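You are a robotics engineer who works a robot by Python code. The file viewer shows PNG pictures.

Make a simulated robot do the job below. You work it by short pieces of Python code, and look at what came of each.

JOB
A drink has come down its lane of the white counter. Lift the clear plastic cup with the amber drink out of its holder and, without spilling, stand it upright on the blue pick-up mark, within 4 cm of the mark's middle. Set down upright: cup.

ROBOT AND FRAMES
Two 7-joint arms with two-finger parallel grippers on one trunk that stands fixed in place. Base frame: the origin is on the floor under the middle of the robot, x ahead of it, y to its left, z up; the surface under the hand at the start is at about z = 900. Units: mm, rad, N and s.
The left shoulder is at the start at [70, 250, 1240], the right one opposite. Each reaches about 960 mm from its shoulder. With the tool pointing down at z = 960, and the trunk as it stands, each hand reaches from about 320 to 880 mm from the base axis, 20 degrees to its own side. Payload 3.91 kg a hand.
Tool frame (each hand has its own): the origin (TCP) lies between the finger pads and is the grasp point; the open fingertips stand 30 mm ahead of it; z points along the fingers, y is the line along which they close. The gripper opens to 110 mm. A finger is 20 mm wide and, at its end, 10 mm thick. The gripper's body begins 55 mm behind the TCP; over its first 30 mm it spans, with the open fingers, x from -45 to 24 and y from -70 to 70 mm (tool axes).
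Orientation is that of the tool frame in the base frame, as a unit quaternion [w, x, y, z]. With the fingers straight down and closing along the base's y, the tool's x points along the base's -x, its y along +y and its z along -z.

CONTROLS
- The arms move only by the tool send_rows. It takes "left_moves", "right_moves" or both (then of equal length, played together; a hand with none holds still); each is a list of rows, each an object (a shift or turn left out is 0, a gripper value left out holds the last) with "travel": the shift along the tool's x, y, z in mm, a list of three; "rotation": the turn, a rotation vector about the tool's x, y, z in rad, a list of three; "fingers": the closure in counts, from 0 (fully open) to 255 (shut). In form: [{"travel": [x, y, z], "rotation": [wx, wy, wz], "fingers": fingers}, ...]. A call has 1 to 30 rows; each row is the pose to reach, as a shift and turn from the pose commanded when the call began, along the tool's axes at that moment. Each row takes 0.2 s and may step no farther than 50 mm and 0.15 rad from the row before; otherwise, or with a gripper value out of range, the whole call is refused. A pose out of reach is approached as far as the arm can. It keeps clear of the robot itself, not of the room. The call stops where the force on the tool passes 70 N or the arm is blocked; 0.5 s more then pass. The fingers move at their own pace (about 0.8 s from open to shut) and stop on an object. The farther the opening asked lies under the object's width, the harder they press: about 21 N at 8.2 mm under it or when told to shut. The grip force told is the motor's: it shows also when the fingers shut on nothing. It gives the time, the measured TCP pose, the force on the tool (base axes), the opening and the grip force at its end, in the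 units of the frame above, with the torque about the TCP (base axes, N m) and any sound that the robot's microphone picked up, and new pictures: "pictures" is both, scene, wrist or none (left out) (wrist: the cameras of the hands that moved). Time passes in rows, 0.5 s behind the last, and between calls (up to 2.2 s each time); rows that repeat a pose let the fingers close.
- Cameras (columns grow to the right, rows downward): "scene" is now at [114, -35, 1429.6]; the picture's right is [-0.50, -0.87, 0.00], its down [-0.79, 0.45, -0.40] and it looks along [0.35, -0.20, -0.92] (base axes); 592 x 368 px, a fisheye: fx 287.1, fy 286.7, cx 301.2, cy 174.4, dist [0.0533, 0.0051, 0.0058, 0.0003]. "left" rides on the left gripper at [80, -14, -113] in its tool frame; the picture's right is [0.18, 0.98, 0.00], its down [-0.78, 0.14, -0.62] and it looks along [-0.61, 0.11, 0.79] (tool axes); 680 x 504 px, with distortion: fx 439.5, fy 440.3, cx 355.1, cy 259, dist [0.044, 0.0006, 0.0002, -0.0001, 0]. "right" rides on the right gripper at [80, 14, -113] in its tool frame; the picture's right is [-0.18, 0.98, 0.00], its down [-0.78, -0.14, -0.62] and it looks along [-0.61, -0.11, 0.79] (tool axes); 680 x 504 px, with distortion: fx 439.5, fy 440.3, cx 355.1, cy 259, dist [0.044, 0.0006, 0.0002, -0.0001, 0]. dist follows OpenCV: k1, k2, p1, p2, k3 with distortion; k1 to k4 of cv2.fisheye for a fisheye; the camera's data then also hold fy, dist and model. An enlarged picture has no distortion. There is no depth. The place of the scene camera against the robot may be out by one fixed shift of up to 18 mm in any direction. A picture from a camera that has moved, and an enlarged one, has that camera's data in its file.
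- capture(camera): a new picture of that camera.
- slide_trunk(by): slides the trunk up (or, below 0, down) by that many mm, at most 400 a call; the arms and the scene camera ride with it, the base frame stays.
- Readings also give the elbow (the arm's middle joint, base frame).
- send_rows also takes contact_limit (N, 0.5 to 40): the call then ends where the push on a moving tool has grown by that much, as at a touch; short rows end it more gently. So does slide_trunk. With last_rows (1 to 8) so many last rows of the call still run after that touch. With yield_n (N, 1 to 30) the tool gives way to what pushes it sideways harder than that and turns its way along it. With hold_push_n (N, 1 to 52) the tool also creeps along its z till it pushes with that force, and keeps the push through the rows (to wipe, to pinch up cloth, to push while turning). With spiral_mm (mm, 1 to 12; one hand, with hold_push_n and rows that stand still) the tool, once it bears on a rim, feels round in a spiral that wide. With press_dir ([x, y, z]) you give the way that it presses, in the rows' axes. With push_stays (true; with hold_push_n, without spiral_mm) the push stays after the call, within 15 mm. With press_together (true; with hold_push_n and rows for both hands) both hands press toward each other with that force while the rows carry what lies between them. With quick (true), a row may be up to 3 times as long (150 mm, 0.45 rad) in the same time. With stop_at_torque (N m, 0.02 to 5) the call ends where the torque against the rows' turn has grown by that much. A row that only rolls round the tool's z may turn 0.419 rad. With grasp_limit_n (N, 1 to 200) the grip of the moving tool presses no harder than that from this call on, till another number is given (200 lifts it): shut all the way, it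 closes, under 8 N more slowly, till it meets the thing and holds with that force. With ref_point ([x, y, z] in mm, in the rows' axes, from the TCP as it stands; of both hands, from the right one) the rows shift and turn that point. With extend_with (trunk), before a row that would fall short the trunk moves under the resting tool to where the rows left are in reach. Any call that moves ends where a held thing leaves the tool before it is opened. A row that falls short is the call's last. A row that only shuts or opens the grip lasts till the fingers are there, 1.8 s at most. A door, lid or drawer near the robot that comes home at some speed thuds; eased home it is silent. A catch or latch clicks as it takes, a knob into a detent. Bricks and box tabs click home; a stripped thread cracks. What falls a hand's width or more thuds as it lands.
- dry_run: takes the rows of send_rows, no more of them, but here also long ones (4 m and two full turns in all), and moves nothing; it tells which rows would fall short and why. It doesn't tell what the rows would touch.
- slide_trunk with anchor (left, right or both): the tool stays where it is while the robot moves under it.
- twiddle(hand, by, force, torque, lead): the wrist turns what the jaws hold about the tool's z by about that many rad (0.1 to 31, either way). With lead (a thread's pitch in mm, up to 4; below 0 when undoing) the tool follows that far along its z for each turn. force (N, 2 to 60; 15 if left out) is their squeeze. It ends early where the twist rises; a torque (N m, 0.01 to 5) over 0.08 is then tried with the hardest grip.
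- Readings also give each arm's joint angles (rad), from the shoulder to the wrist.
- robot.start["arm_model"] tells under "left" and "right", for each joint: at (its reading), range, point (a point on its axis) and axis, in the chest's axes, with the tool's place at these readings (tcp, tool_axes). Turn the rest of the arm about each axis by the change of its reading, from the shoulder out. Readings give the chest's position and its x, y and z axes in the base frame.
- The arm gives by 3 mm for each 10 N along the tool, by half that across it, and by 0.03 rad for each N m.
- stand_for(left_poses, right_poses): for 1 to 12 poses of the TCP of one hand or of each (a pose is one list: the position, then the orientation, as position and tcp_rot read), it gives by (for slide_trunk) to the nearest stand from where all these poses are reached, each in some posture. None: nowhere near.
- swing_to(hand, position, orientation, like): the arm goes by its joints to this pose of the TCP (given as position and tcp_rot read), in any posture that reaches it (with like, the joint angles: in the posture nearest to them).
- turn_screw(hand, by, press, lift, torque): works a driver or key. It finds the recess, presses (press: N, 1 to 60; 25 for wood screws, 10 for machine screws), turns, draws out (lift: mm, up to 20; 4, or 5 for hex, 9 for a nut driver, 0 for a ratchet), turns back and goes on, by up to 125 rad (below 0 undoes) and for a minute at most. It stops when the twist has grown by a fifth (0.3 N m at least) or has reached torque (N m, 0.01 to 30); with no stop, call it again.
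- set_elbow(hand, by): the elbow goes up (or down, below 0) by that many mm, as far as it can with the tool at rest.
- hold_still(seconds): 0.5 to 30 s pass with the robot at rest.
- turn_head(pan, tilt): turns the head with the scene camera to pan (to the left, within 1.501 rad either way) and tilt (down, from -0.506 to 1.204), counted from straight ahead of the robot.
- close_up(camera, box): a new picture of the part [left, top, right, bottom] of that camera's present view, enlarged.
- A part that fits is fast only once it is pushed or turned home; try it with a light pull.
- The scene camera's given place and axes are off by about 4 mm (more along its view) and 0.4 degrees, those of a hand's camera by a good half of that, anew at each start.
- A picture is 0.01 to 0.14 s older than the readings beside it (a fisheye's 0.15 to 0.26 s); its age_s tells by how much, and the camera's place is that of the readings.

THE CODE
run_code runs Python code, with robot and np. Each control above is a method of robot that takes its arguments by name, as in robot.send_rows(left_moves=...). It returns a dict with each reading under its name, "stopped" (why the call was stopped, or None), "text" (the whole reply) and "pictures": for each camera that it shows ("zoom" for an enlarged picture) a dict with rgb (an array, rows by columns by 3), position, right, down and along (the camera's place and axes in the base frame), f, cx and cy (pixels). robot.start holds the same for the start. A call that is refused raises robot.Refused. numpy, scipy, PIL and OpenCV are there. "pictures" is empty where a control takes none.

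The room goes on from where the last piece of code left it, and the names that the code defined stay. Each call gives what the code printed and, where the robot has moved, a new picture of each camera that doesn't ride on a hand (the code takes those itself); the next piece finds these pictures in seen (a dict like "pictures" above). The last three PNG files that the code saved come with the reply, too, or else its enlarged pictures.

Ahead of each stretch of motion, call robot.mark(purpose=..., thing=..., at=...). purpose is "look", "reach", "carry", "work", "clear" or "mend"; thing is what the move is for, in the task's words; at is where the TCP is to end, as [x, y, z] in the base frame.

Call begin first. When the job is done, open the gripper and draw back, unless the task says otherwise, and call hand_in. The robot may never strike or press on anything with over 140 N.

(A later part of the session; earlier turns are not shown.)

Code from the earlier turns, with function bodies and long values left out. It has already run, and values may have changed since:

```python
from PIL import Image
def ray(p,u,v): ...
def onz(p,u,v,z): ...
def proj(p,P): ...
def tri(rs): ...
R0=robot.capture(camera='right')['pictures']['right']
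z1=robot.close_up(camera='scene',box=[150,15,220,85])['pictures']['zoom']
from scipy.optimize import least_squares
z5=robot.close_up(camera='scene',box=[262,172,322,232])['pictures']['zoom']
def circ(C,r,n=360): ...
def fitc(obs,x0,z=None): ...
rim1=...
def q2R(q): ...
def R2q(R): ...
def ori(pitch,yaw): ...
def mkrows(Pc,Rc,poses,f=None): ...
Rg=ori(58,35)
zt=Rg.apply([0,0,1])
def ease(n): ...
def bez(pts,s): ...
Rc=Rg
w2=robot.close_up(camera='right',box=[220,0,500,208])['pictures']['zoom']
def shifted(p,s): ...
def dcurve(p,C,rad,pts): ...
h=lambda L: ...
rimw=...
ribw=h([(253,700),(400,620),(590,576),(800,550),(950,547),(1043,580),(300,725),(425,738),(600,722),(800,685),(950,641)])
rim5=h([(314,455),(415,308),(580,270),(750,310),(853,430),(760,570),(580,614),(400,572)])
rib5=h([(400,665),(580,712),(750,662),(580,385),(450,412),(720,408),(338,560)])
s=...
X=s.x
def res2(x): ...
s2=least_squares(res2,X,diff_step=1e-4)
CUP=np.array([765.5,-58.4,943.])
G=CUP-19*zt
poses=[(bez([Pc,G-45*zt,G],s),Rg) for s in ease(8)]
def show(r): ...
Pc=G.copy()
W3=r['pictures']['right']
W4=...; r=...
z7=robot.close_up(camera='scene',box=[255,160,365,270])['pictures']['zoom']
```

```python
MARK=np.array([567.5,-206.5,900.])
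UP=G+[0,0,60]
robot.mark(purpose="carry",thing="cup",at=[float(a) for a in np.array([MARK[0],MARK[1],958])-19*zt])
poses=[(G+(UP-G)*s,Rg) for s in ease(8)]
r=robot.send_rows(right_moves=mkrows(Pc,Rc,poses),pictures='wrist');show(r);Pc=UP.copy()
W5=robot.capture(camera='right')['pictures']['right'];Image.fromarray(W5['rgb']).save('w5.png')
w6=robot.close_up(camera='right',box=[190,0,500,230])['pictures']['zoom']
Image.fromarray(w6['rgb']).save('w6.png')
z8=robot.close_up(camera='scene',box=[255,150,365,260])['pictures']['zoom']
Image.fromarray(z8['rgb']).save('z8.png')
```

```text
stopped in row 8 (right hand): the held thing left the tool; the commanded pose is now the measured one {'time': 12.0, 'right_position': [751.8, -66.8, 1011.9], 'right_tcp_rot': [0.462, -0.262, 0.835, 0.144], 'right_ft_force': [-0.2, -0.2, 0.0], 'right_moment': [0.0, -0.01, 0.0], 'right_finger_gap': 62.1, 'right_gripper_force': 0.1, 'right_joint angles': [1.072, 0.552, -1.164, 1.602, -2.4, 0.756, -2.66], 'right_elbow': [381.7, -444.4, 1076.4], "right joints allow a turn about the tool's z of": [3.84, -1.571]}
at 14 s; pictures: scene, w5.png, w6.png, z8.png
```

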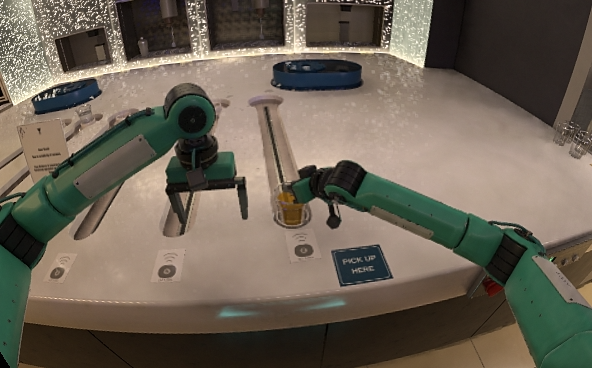

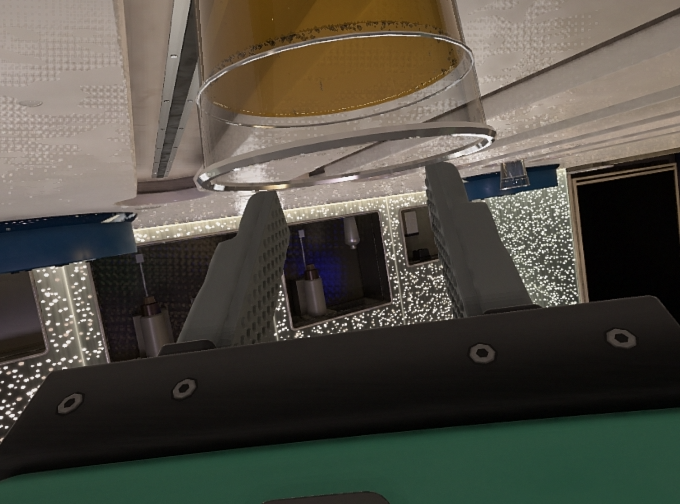

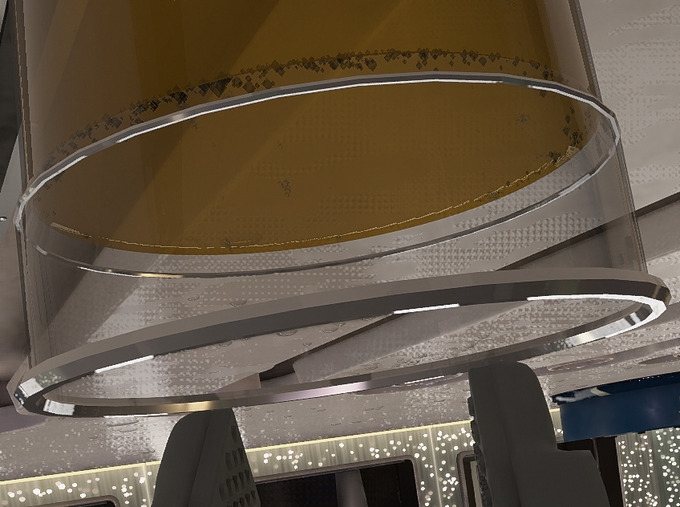

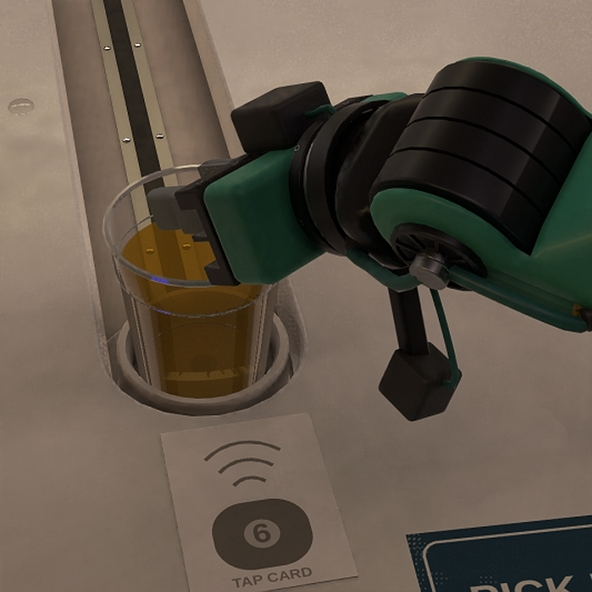

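```python
print(r['text'])
rim6=[(18,390),(120,345),(250,309),(400,287),(550,278),(655,292),(60,411),(190,408),(340,392),(480,366),(620,327)]
rib6=[(18,215),(110,140),(250,100),(420,77),(540,82),(617,125),(100,272),(250,273),(420,245),(560,193)]
def res(x): return dcurve(w6,[x[0],x[1],x[2]],47.7,rim6)+dcurve(w6,[x[0],x[1],x[3]],44.3,rib6)
s=least_squares(res,[765,-58,985,961],diff_step=1e-4);print(s.x,np.round(s.fun,1))
for uv in [(330,65),(420,55),(250,78),(200,253),(330,246),(450,218)]:
    print(uv,[np.linalg.norm(onz(w6,*uv,z)[:2]-s.x[:2]).round(1) for z in (954,956,958)])
for uv in h([(560,550),(800,515),(450,706),(700,675)]):
    print(uv,[np.linalg.norm(onz(w2,*uv,z)[:2]-X[:2]).round(1) for z in (954,956,958)])
z9=robot.close_up(camera='scene',box=[262,172,322,232])['pictures']['zoom']
Image.fromarray(z9['rgb']).resize((1184,1184),Image.LANCZOS).save('z9.png')
Image.fromarray(np.hstack([W3['rgb'][:360,130:560],W4['rgb'][:360,130:560]])).resize((1720,720),Image.LANCZOS).save('cmp.png')
```

```text
time: 12.0
left_position: [567.7, 107.3, 1123.2]
left_tcp_rot: [-0.001, 0.0, 1.0, 0.0]
left_ft_force: [-0.8, -0.2, -0.1]
left_moment: [0.01, -0.03, 0.01]
left_finger_gap: 109.7
left_gripper_force: 0.1
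left_joint angles: [1.435, 0.515, -1.187, 1.773, 1.511, -1.904, 1.225]
left_elbow: [425.0, 433.6, 1193.7]
right_position: [751.8, -66.8, 1011.9]
right_tcp_rot: [0.462, -0.262, 0.835, 0.144]
right_ft_force: [-0.2, -0.2, 0.0]
right_moment: [0.0, -0.01, 0.0]
right_finger_gap: 62.1
right_gripper_force: 0.1
right_joint angles: [1.072, 0.552, -1.164, 1.602, -2.4, 0.756, -2.66]
right_elbow: [381.7, -444.4, 1076.4]
right joints allow a turn about the tool's z of: [3.84, -1.571]
trunk travel left (down, up): [-672.0, 268.0]
chest position: [5.1, -0.2, 1237.1]
chest axes: [[1.0, 0.0, -0.0044], [0.0, 1.0, 0.0001], [0.0044, -0.0001, 1.0]]
head pan, tilt: [-0.122, 0.62]
stopped in row 8 (right hand): the held thing left the tool; the commanded pose is now the measured one
[762.05965455 -60.12718181 986.18910261 962.94489148] [1.3 1.3 7.8 6.2 1.9 4.9 4.5 4.6 6.3 5.5 4.4 3.8 0.6 2.6 0.6 1.8 0.9 1.4
 1.4 1.7 1.7]
(330, 65) [np.float64(26.9), np.float64(31.8), np.float64(36.8)]
(420, 55) [np.float64(29.7), np.float64(33.8), np.float64(38.2)]
(250, 78) [np.float64(27.2), np.float64(32.0), np.float64(36.9)]
(200, 253) [np.float64(61.8), np.float64(54.0), np.float64(46.2)]
(330, 246) [np.float64(67.7), np.float64(58.9), np.float64(50.2)]
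(450, 218) [np.float64(65.2), np.float64(57.1), np.float64(49.2)]
(279.75, 274.75) [np.float64(26.5), np.float64(34.9), np.float64(43.4)]
(399.75, 257.25) [np.float64(29.7), np.float64(36.9), np.float64(44.6)]
(224.75, 352.75) [np.float64(61.6), np.float64(50.8), np.float64(40.6)]
(349.75, 337.25) [np.float64(61.5), np.float64(49.5), np.float64(37.6)]
at 14 s; pictures: z9.png, cmp.png
```

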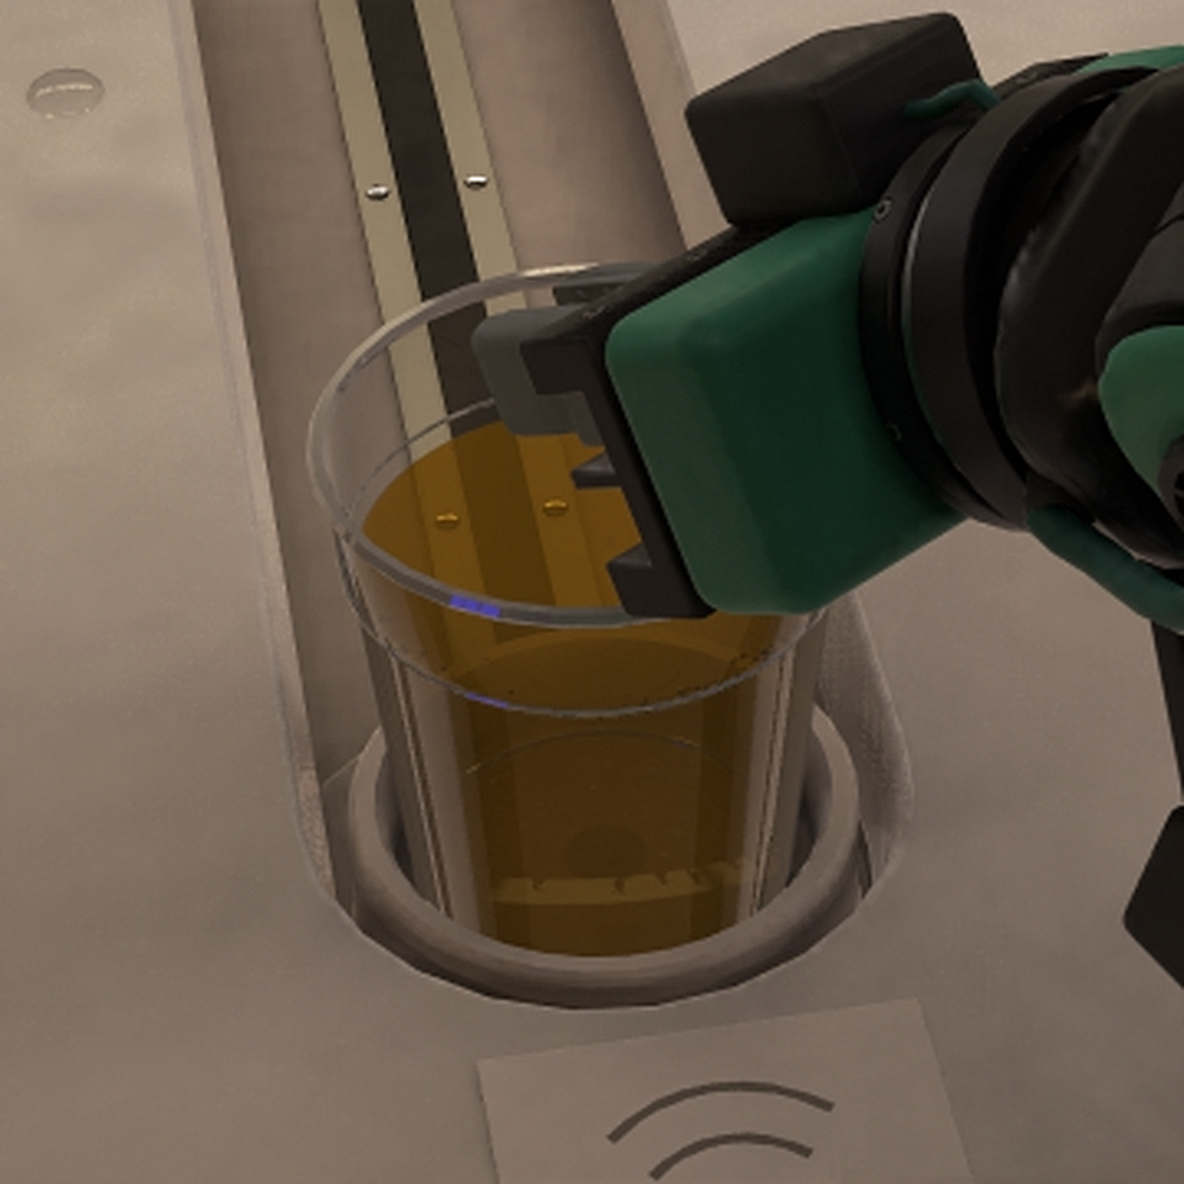

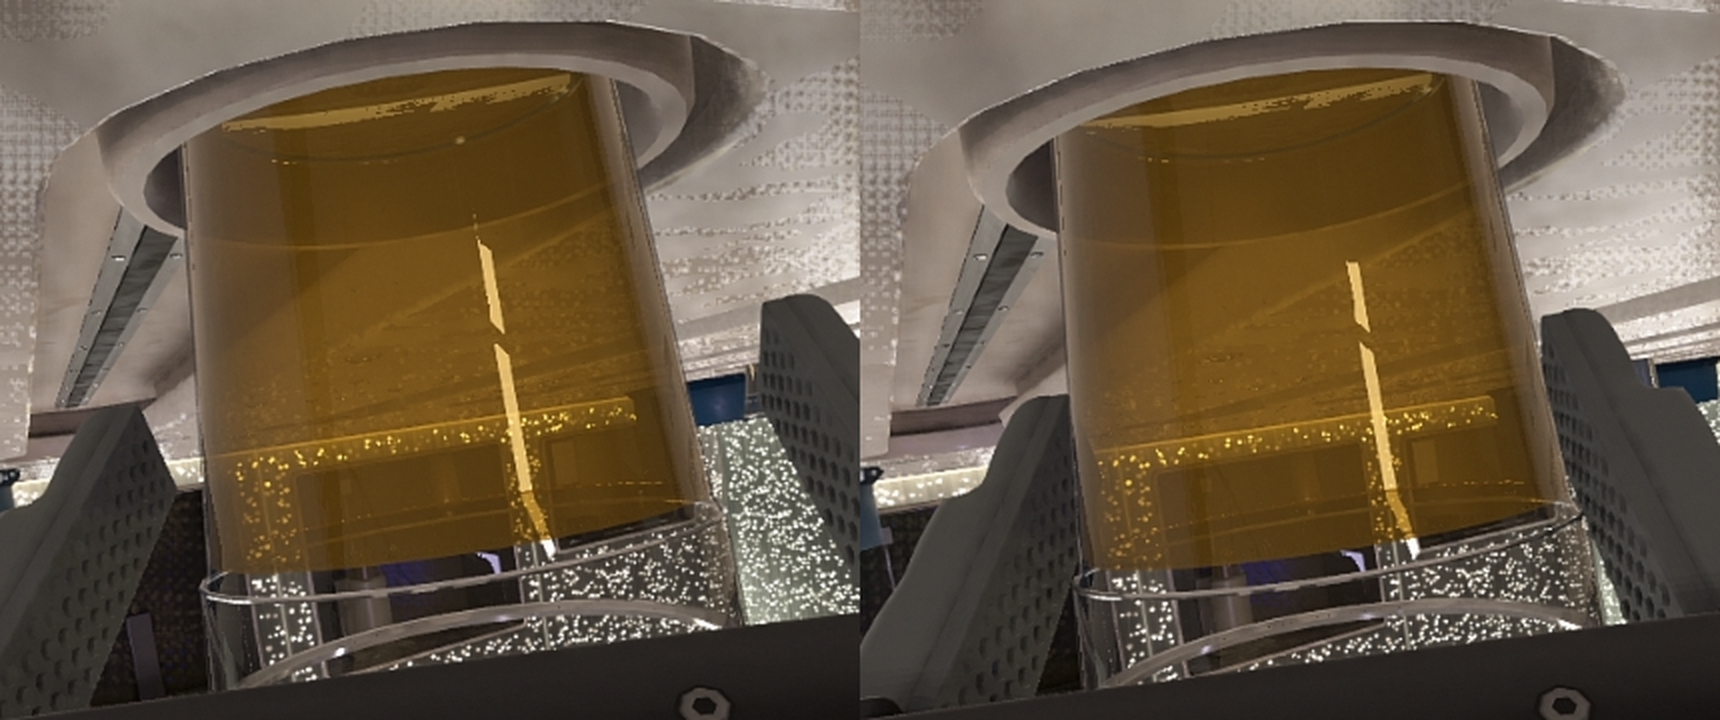

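```python
Pc=np.array(r['right_position']);Rc=q2R(r['right_tcp_rot'])
CUP=np.array([764.8,-58.4,943.]);G=CUP-16.5*zt
robot.mark(purpose="mend",thing="cup",at=[float(a) for a in G])
T=Pc+[0,0,8]
rows=mkrows(Pc,Rc,[(Pc+[0,0,5],Rg),(T,Rg)],111)+mkrows(Pc,Rc,[(T,Rg),(T,Rg)],0)+mkrows(Pc,Rc,[(bez([T,G+[0,0,25],G],s),Rg) for s in ease(8)],0)
r=robot.send_rows(right_moves=rows,pictures='wrist');show(r);Pc=G.copy();Rc=Rg;print(G)
W7=r['pictures']['right'];Image.fromarray(W7['rgb']).save('w7.png')
if r['stopped'] is None and np.linalg.norm(r['right_ft_force'])<3 and np.linalg.norm(np.array(r['right_position'])-G)<4:
    r=robot.send_rows(right_moves=[{'fingers':255}],grasp_limit_n=21,pictures='wrist');show(r)
    W8=robot.capture(camera='right')['pictures']['right'];Image.fromarray(W8['rgb']).save('w8.png')
    if r['stopped'] is None and r['right_finger_gap']>76:
        robot.mark(purpose="carry",thing="cup",at=[float(a) for a in np.array([MARK[0],MARK[1],958])-16.5*zt])
        poses=[(G+[0,0,dz],Rg) for dz in (2,6,10,12)]
        r=robot.send_rows(right_moves=mkrows(Pc,Rc,poses,255),contact_limit=15,pictures='wrist');show(r);Pc=G+[0,0,12]
        W9=robot.capture(camera='right')['pictures']['right'];Image.fromarray(W9['rgb']).save('w9.png')
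```

```text
None {'time': 17.2, 'right_position': [752.2, -65.5, 951.3], 'right_tcp_rot': [0.463, -0.263, 0.834, 0.144], 'right_ft_force': [0.4, -0.3, 0.9], 'right_moment': [-0.02, -0.01, 0.03], 'right_finger_gap': 110.0, 'right_gripper_force': 0.1, 'right_joint angles': [0.998, 0.532, -1.192, 1.538, -2.471, 0.656, -2.655], 'right_elbow': [373.0, -436.8, 1051.5], "right joints allow a turn about the tool's z of": [3.665, -1.396]}
[753.33777453 -66.42593668 951.74366786]
None {'time': 18.2, 'right_position': [752.1, -65.4, 951.4], 'right_tcp_rot': [0.462, -0.262, 0.834, 0.146], 'right_ft_force': [-0.7, -0.1, 0.3], 'right_mean force': [0.2, -0.04, 0.43], 'right_moment': [0.0, -0.05, 0.02], 'right_finger_gap': 81.1, 'right_gripper_force': 19.8, 'right_joint angles': [0.998, 0.532, -1.192, 1.536, -2.47, 0.654, -2.655], 'right_elbow': [373.0, -436.8, 1051.5], "right joints allow a turn about the tool's z of": [3.665, -1.396]}
None {'time': 19.4, 'right_position': [752.8, -65.7, 963.8], 'right_tcp_rot': [0.461, -0.262, 0.835, 0.145], 'right_ft_force': [0.6, 0.0, -2.6], 'right_moment': [-0.07, 0.03, -0.01], 'right_finger_gap': 81.0, 'right_gripper_force': 19.6, 'right_joint angles': [1.016, 0.539, -1.19, 1.555, -2.454, 0.677, -2.653], 'right_elbow': [374.5, -438.2, 1057.4], "right joints allow a turn about the tool's z of": [3.665, -1.396]}
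at 19 s; pictures: scene, w7.png, w8.png, w9.png
```

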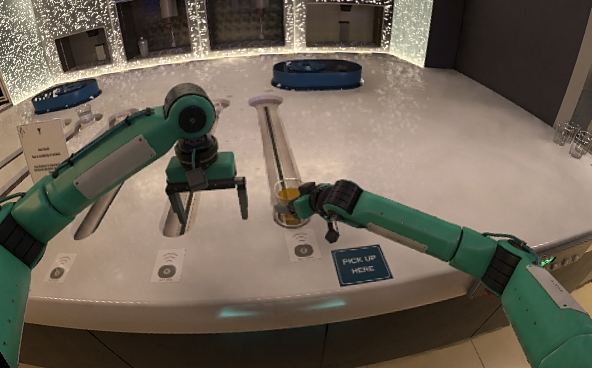

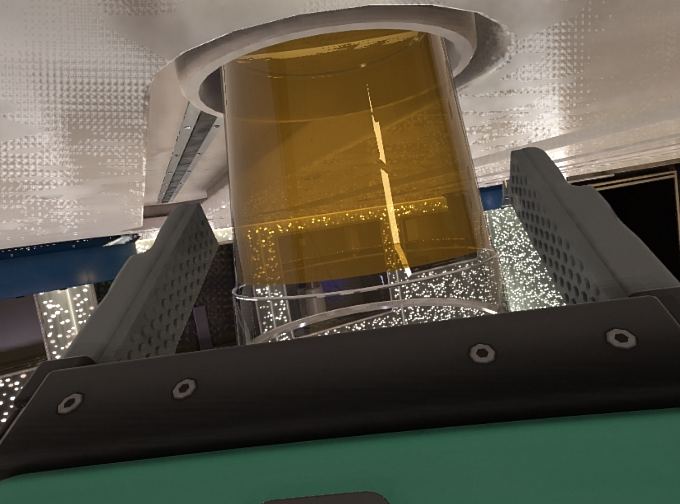

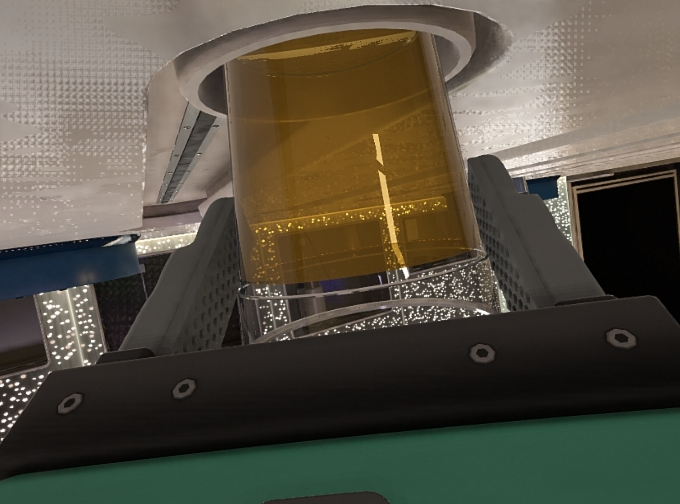

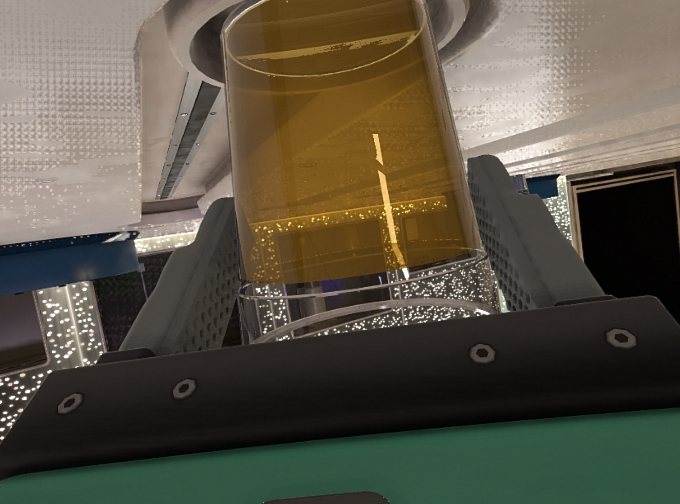

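```python
wb=robot.close_up(camera='right',box=[190,0,470,130])['pictures']['zoom']
Image.fromarray(wb['rgb']).save('wb.png');print(wb['rgb'].shape)
base=[(225,35),(235,58),(270,74),(320,75),(370,63),(410,42),(422,20),(240,8)]
def res(x): return dcurve(W9,[x[0],x[1],x[2]],x[3],base)+[(np.dot(np.array(x[:2])-[765,-58],[.819,.574]))*1.0]
s=least_squares(res,[765,-58,897,33],diff_step=1e-4);print(s.x,np.round(s.fun,1))
a=W8['rgb'][200:340,225:500].astype(np.float32).mean(2);b=W9['rgb'][200:340,225:500].astype(np.float32).mean(2)
Image.fromarray(np.vstack([W8['rgb'][200:350,200:520],W9['rgb'][200:350,200:520]])).resize((1280,1200),Image.LANCZOS).save('cmp.png')
# mark's middle: scene corners tied to the hand cameras' view of two corners
sc=np.mean([[611.5,-141.2],[610.0,-268.4],[502.7,-271.2],[502.3,-141.4]],0)+([621.8,-269.7]-np.array([610.0,-268.4])+[600.4,-114.8]-np.array([591.3,-113.9]))/2
sc2=np.mean([[612.4,-143.5],[612.9,-275.4],[503.3,-275.2],[502.4,-144.6]],0)+([621.8,-269.7]-np.array([612.9,-275.4])+[600.4,-114.8]-np.array([591.6,-117.3]))/2
print(sc,sc2)
```

```text
(507, 680, 3)
[765.32779726 -58.40307516 896.47406834  33.21476751] [2.3 2.3 1.7 2.4 1.8 1.8 2.4 4.2 0. ]
[ 567.075 -206.65 ] [ 566.6   -205.575]
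at 19 s; pictures: wb.png, cmp.png
```

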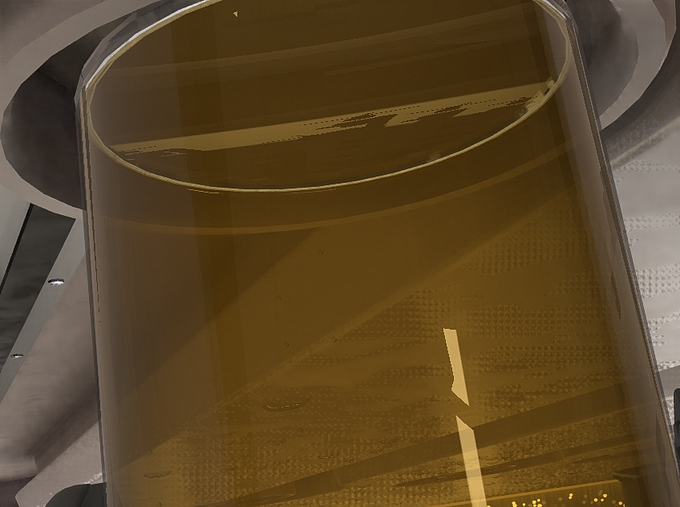

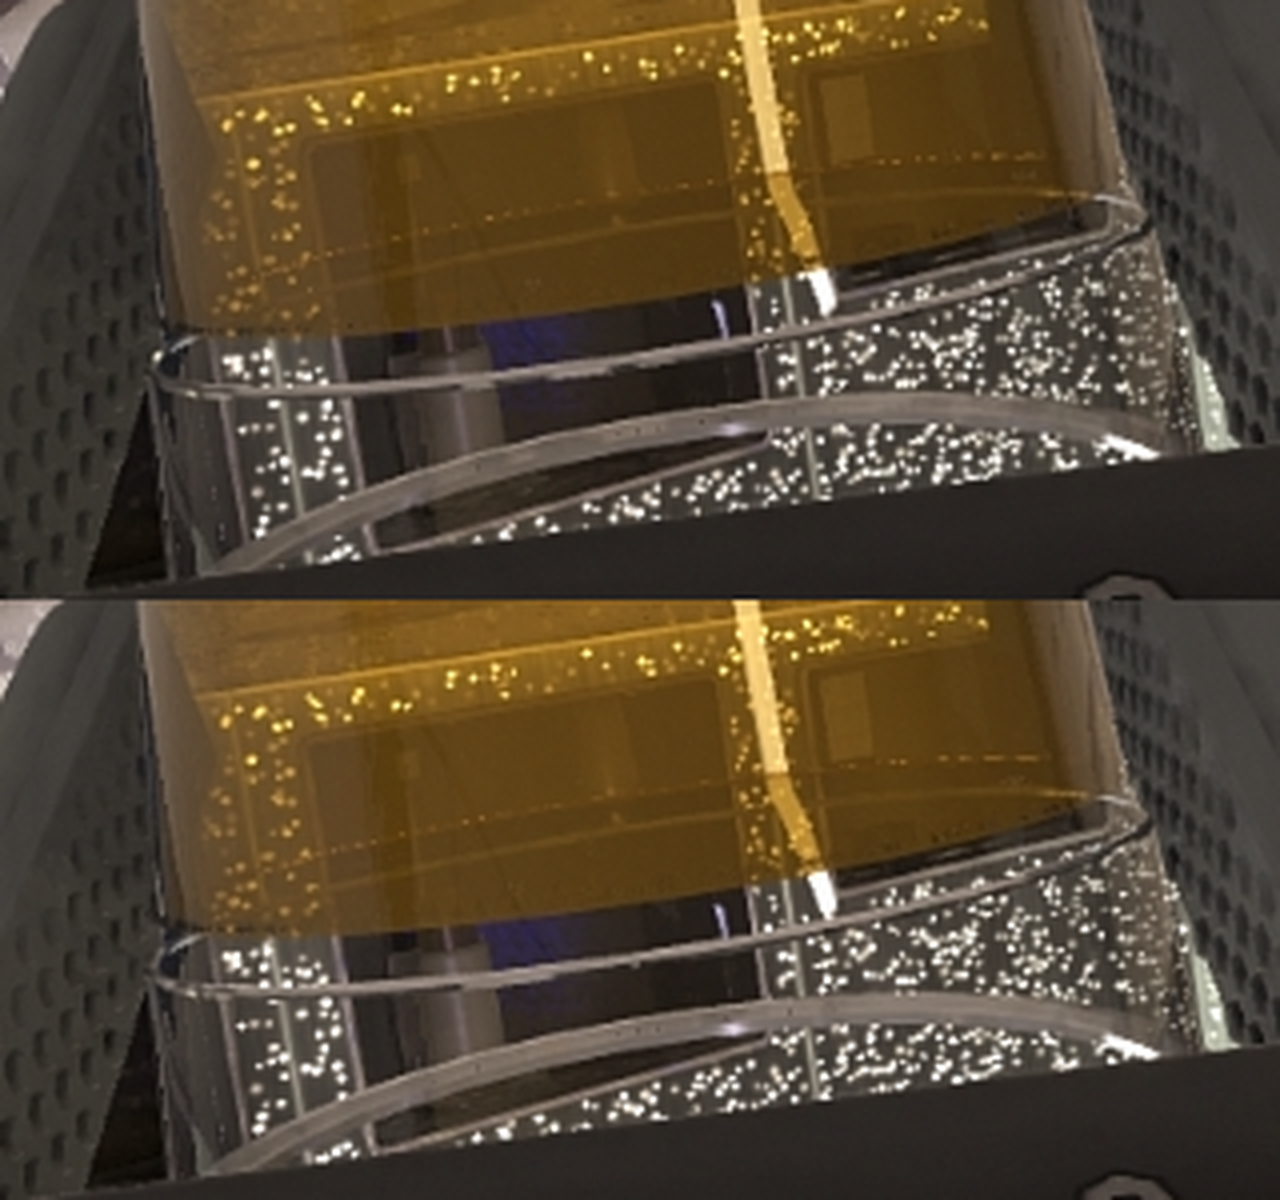

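```python
off=np.array([765.,-58.4])-G[:2]
MARK=np.array([567.,-206.])
E=np.array([*(MARK-off),978.])
def mj(s):
    s=np.clip(s,0,1);return s**3*(10-15*s+6*s*s)
def sm(s):
    s=np.clip(s,0,1);return s*s*(3-2*s)
N=21;poses=[]
for i in range(1,N+1):
    xy=Pc[:2]+(E[:2]-Pc[:2])*mj((i-3)/17)
    z=Pc[2]+(1002-Pc[2])*sm(i/6)+(E[2]-1002)*sm((i-14)/7)
    poses.append((np.array([*xy,z]),Rg))
print(np.round([p for p,_ in poses[:8]],1))
rows=mkrows(Pc,Rc,poses,255)
t=robot.dry_run(right_moves=rows)['text'];print(t)
if t.startswith('every row'):
    robot.mark(purpose="carry",thing="cup",at=[float(E[0]),float(E[1]),968.0])
    r=robot.send_rows(right_moves=rows,pictures='wrist');show(r);Pc=E.copy()
    W10=robot.capture(camera='right')['pictures']['right'];Image.fromarray(W10['rgb']).save('w10.png')
    z10=robot.close_up(camera='scene',box=[305,195,425,315])['pictures']['zoom']
    Image.fromarray(z10['rgb']).save('z10.png')
```

```text
[[ 753.3  -66.4  966.6]
 [ 753.3  -66.4  973.7]
 [ 753.3  -66.4  982.9]
 [ 753.   -66.7  992.1]
 [ 750.7  -68.4  999.2]
 [ 745.1  -72.5 1002. ]
 [ 735.8  -79.5 1002. ]
 [ 722.6  -89.4 1002. ]]
every row is in reach
None {'time': 23.9, 'right_position': [554.5, -215.1, 977.9], 'right_tcp_rot': [0.461, -0.262, 0.835, 0.147], 'right_ft_force': [-0.3, -0.2, -3.6], 'right_moment': [-0.04, 0.03, 0.0], 'right_finger_gap': 81.0, 'right_gripper_force': 20.2, 'right_joint angles': [0.728, 1.134, -1.079, 2.201, -2.569, 0.628, -2.461], 'right_elbow': [199.7, -604.4, 1104.1], "right joints allow a turn about the tool's z of": [5.585, -0.873]}
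at 24 s; pictures: scene, w10.png, z10.png
```

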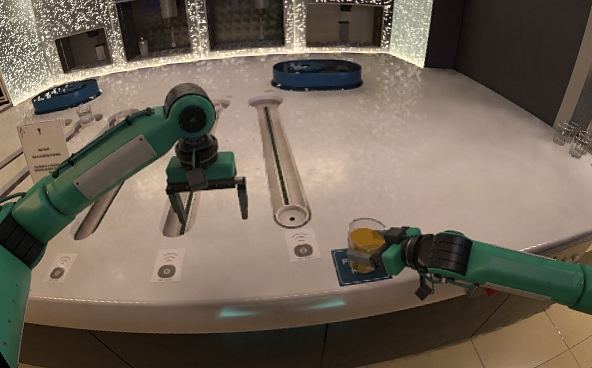

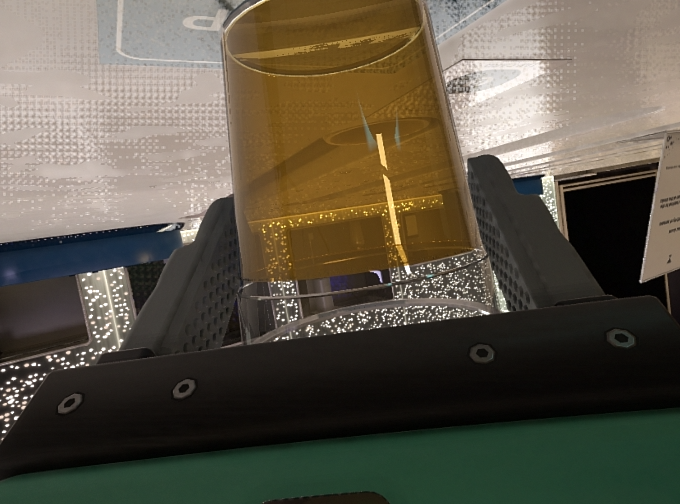

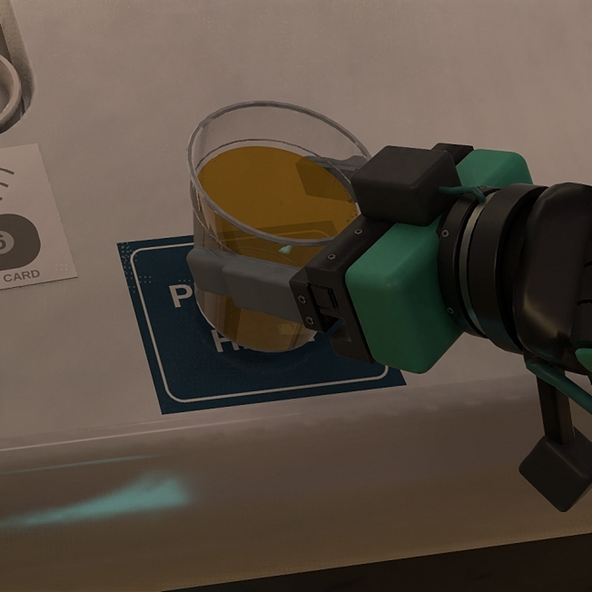

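```python
poses=[(E-[0,0,dz],Rg) for dz in (3,6,8,9.5,11,12.5,14,15.5)]
r=robot.send_rows(right_moves=mkrows(Pc,Rc,poses,255),contact_limit=3.5,pictures='wrist');show(r)
W11=robot.capture(camera='right')['pictures']['right'];Image.fromarray(W11['rgb']).save('w11.png')
z11=robot.close_up(camera='scene',box=[320,205,410,295])['pictures']['zoom']
Image.fromarray(z11['rgb']).save('z11.png')
```

```text
stopped in row 5 (right hand): the force on the tool changed by as much as was asked; the commanded pose now lies on the row's line, as far along as the tool got {'time': 25.4, 'right_position': [555.5, -214.0, 972.6], 'right_tcp_rot': [0.461, -0.262, 0.835, 0.147], 'right_ft_force': [0.6, -0.1, -2.5], 'right_moment': [-0.04, -0.03, 0.0], 'right_finger_gap': 81.0, 'right_gripper_force': 19.7, 'right_joint angles': [0.714, 1.126, -1.079, 2.19, -2.588, 0.618, -2.457], 'right_elbow': [199.4, -604.8, 1100.4], "right joints allow a turn about the tool's z of": [5.585, -0.873]}
at 25 s; pictures: scene, w11.png, z11.png
```

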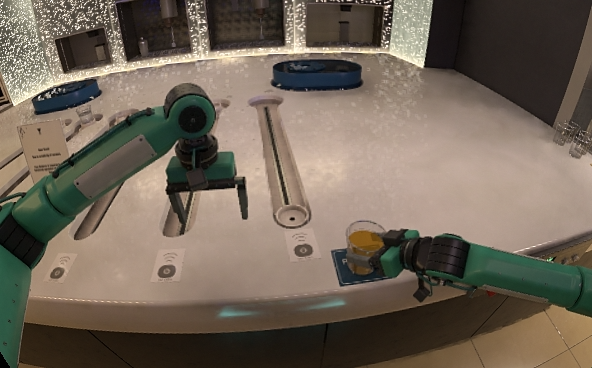

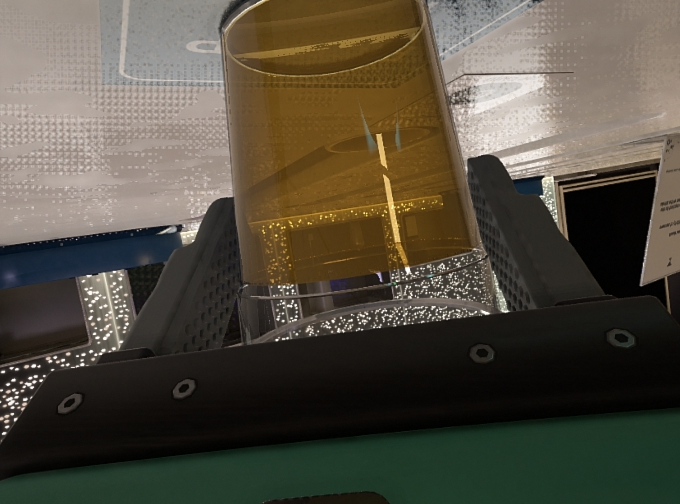

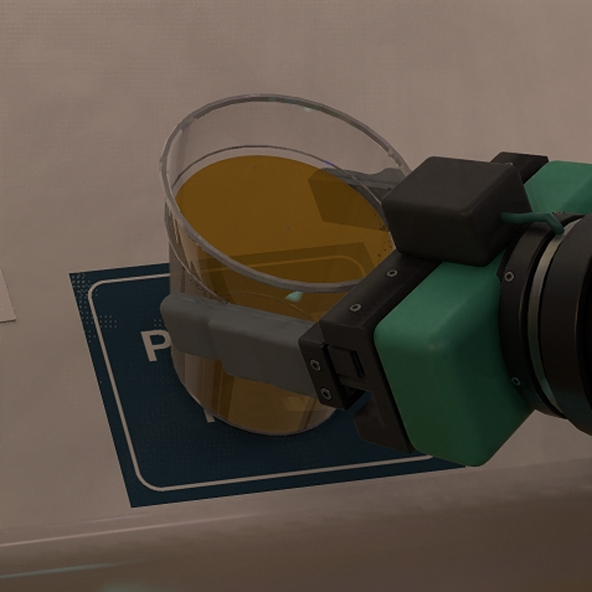

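```python
print(tri([ray(R0,557,106),ray(W10,99,63),ray(W11,102,84)]))
def res(x): return dcurve(W11,[x[0],x[1],x[2]],x[3],[(225,35),(235,57),(270,73),(320,74),(370,62),(410,41),(422,19)])+[(np.dot(np.array(x[:2])-[567.7,-206.5],[.819,.574]))*1.0]
s=least_squares(res,[567,-206,905,33],diff_step=1e-4);print(s.x)
Pc=np.array(r['right_position']);Pc[:2]=E[:2]
poses=[(Pc-[0,0,dz],Rg) for dz in (1,2,2.5,2.5,2.5)]
r=robot.send_rows(right_moves=mkrows(Pc,Rc,poses,255),pictures='wrist');show(r);Pc=Pc-[0,0,2.5]
W12=robot.capture(camera='right')['pictures']['right'];Image.fromarray(W12['rgb']).save('w12.png')
```

```text
(array([ 620.95126284, -271.18558408,  901.5290906 ]), [np.float64(0.8168101984596922), np.float64(0.9684003991080292), np.float64(0.16540027432993315)])
[ 567.45585005 -206.30767468  903.60899815   32.28629486]
None {'time': 26.5, 'right_position': [555.3, -214.5, 972.5], 'right_tcp_rot': [0.462, -0.262, 0.835, 0.146], 'right_ft_force': [1.1, 0.5, 2.6], 'right_mean force': [1.84, 0.53, 2.43], 'right_moment': [-0.03, -0.02, -0.01], 'right_finger_gap': 81.1, 'right_gripper_force': 20.0, 'right_joint angles': [0.71, 1.127, -1.079, 2.19, -2.59, 0.614, -2.457], 'right_elbow': [200.0, -602.2, 1103.3], "right joints allow a turn about the tool's z of": [5.585, -0.873]}
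at 27 s; pictures: scene, w12.png
```

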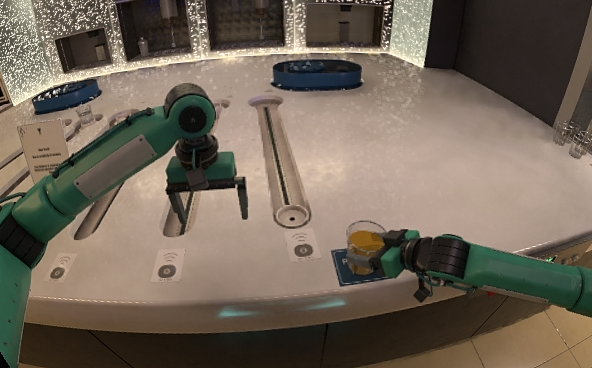

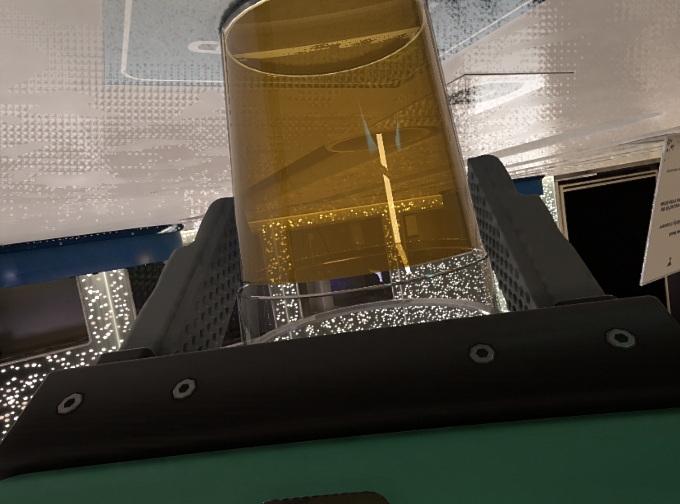

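```python
B=Pc-115*zt+np.array([0,0,25])
rows=[{'fingers':0}]+mkrows(Pc,Rc,[(bez([Pc,Pc-70*zt,B],s),Rg) for s in ease(9)],0)
t=robot.dry_run(right_moves=rows)['text'];print(t,B)
if t.startswith('every row'):
    robot.mark(purpose="clear",thing="cup",at=[float(a) for a in B])
    r=robot.send_rows(right_moves=rows,pictures='wrist');show(r);Pc=B.copy()
    W13=robot.capture(camera='right')['pictures']['right'];Image.fromarray(W13['rgb']).save('w13.png')
    z12=robot.close_up(camera='scene',box=[320,205,410,295])['pictures']['zoom']
    Image.fromarray(z12['rgb']).save('z12.png')
    z13=robot.close_up(camera='scene',box=[250,150,420,320])['pictures']['zoom']
    Image.fromarray(z13['rgb']).save('z13.png')
```

```text
every row is in reach [ 475.44953639 -269.96428324 1056.04071539]
None {'time': 30.3, 'right_position': [475.5, -270.3, 1052.1], 'right_tcp_rot': [0.464, -0.263, 0.833, 0.147], 'right_ft_force': [-0.1, 0.1, 0.1], 'right_moment': [0.06, 0.0, -0.01], 'right_finger_gap': 110.1, 'right_gripper_force': 0.0, 'right_joint angles': [0.721, 1.496, -1.004, 2.443, -2.424, 0.524, -2.426], 'right_elbow': [107.8, -649.9, 1206.7], "right joints allow a turn about the tool's z of": [6.283, -0.524]}
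at 30 s; pictures: scene, w13.png, z12.png, z13.png
```

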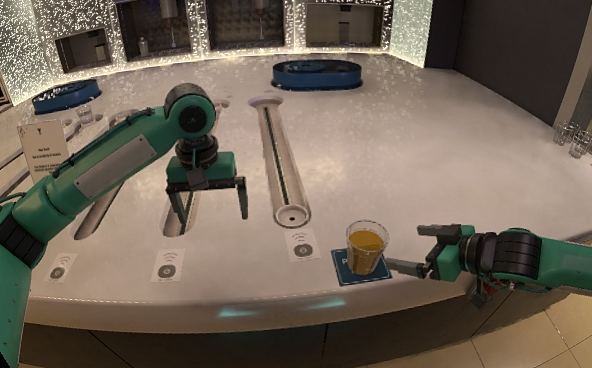

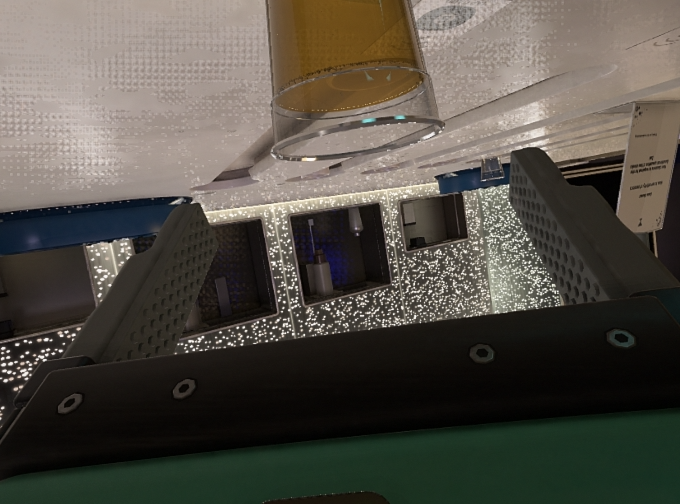

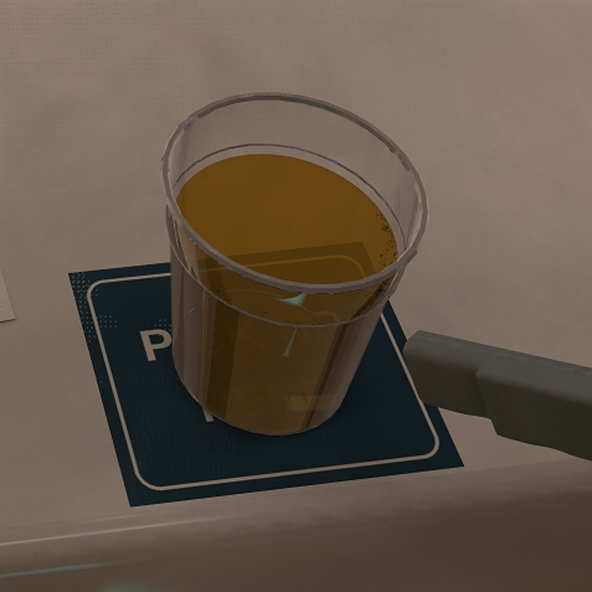

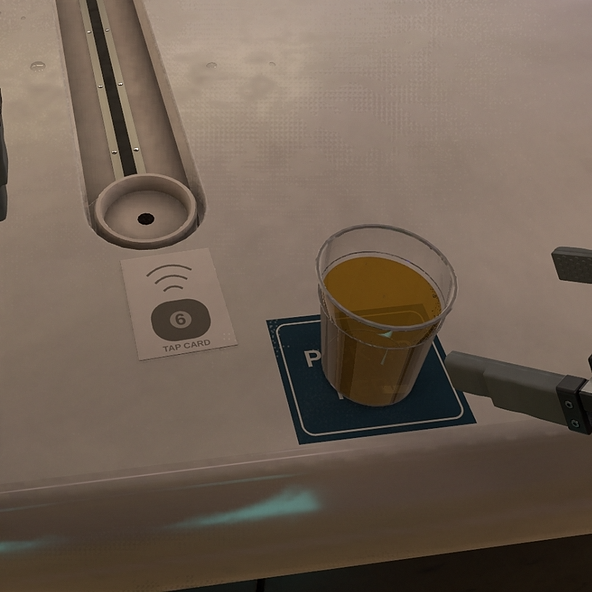

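```python
m=np.mean([onz(z12,*uv,900) for uv in [(68,273),(366,242),(464,466),(131,507)]],0)
c,e=fitc([(z12,[(176,372),(200,408),(240,429),(280,435),(315,427),(338,408)])],[557,-208,900,33],900)
print(m,c,np.linalg.norm(m[:2]-c[:2]))
c2,e=fitc([(z12,[(164,175),(185,122),(260,95),(350,115),(424,200),(400,265),(320,290),(220,258)])],[557,-208,1005,47],1005);print(c2)
zp=robot.close_up(camera='scene',box=[460,230,592,320])['pictures']['zoom']
```

```text
[ 556.07022054 -210.0719848   900.        ] [ 558.80977273 -212.19192379  902.10317259   35.5949548 ] 3.4639987775819283
[ 556.50993223 -210.39034564 1005.85591982   46.97892106]
at 30 s; pictures: 063_zoom.png
```

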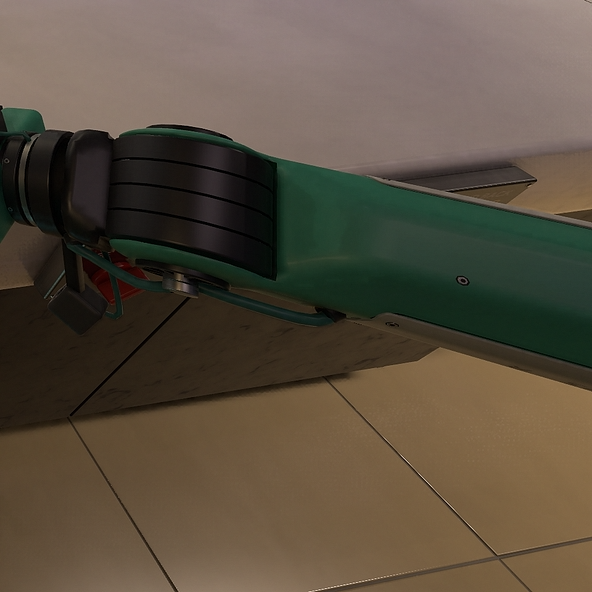

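Request:
hand_in()

```text
Handed in.
```

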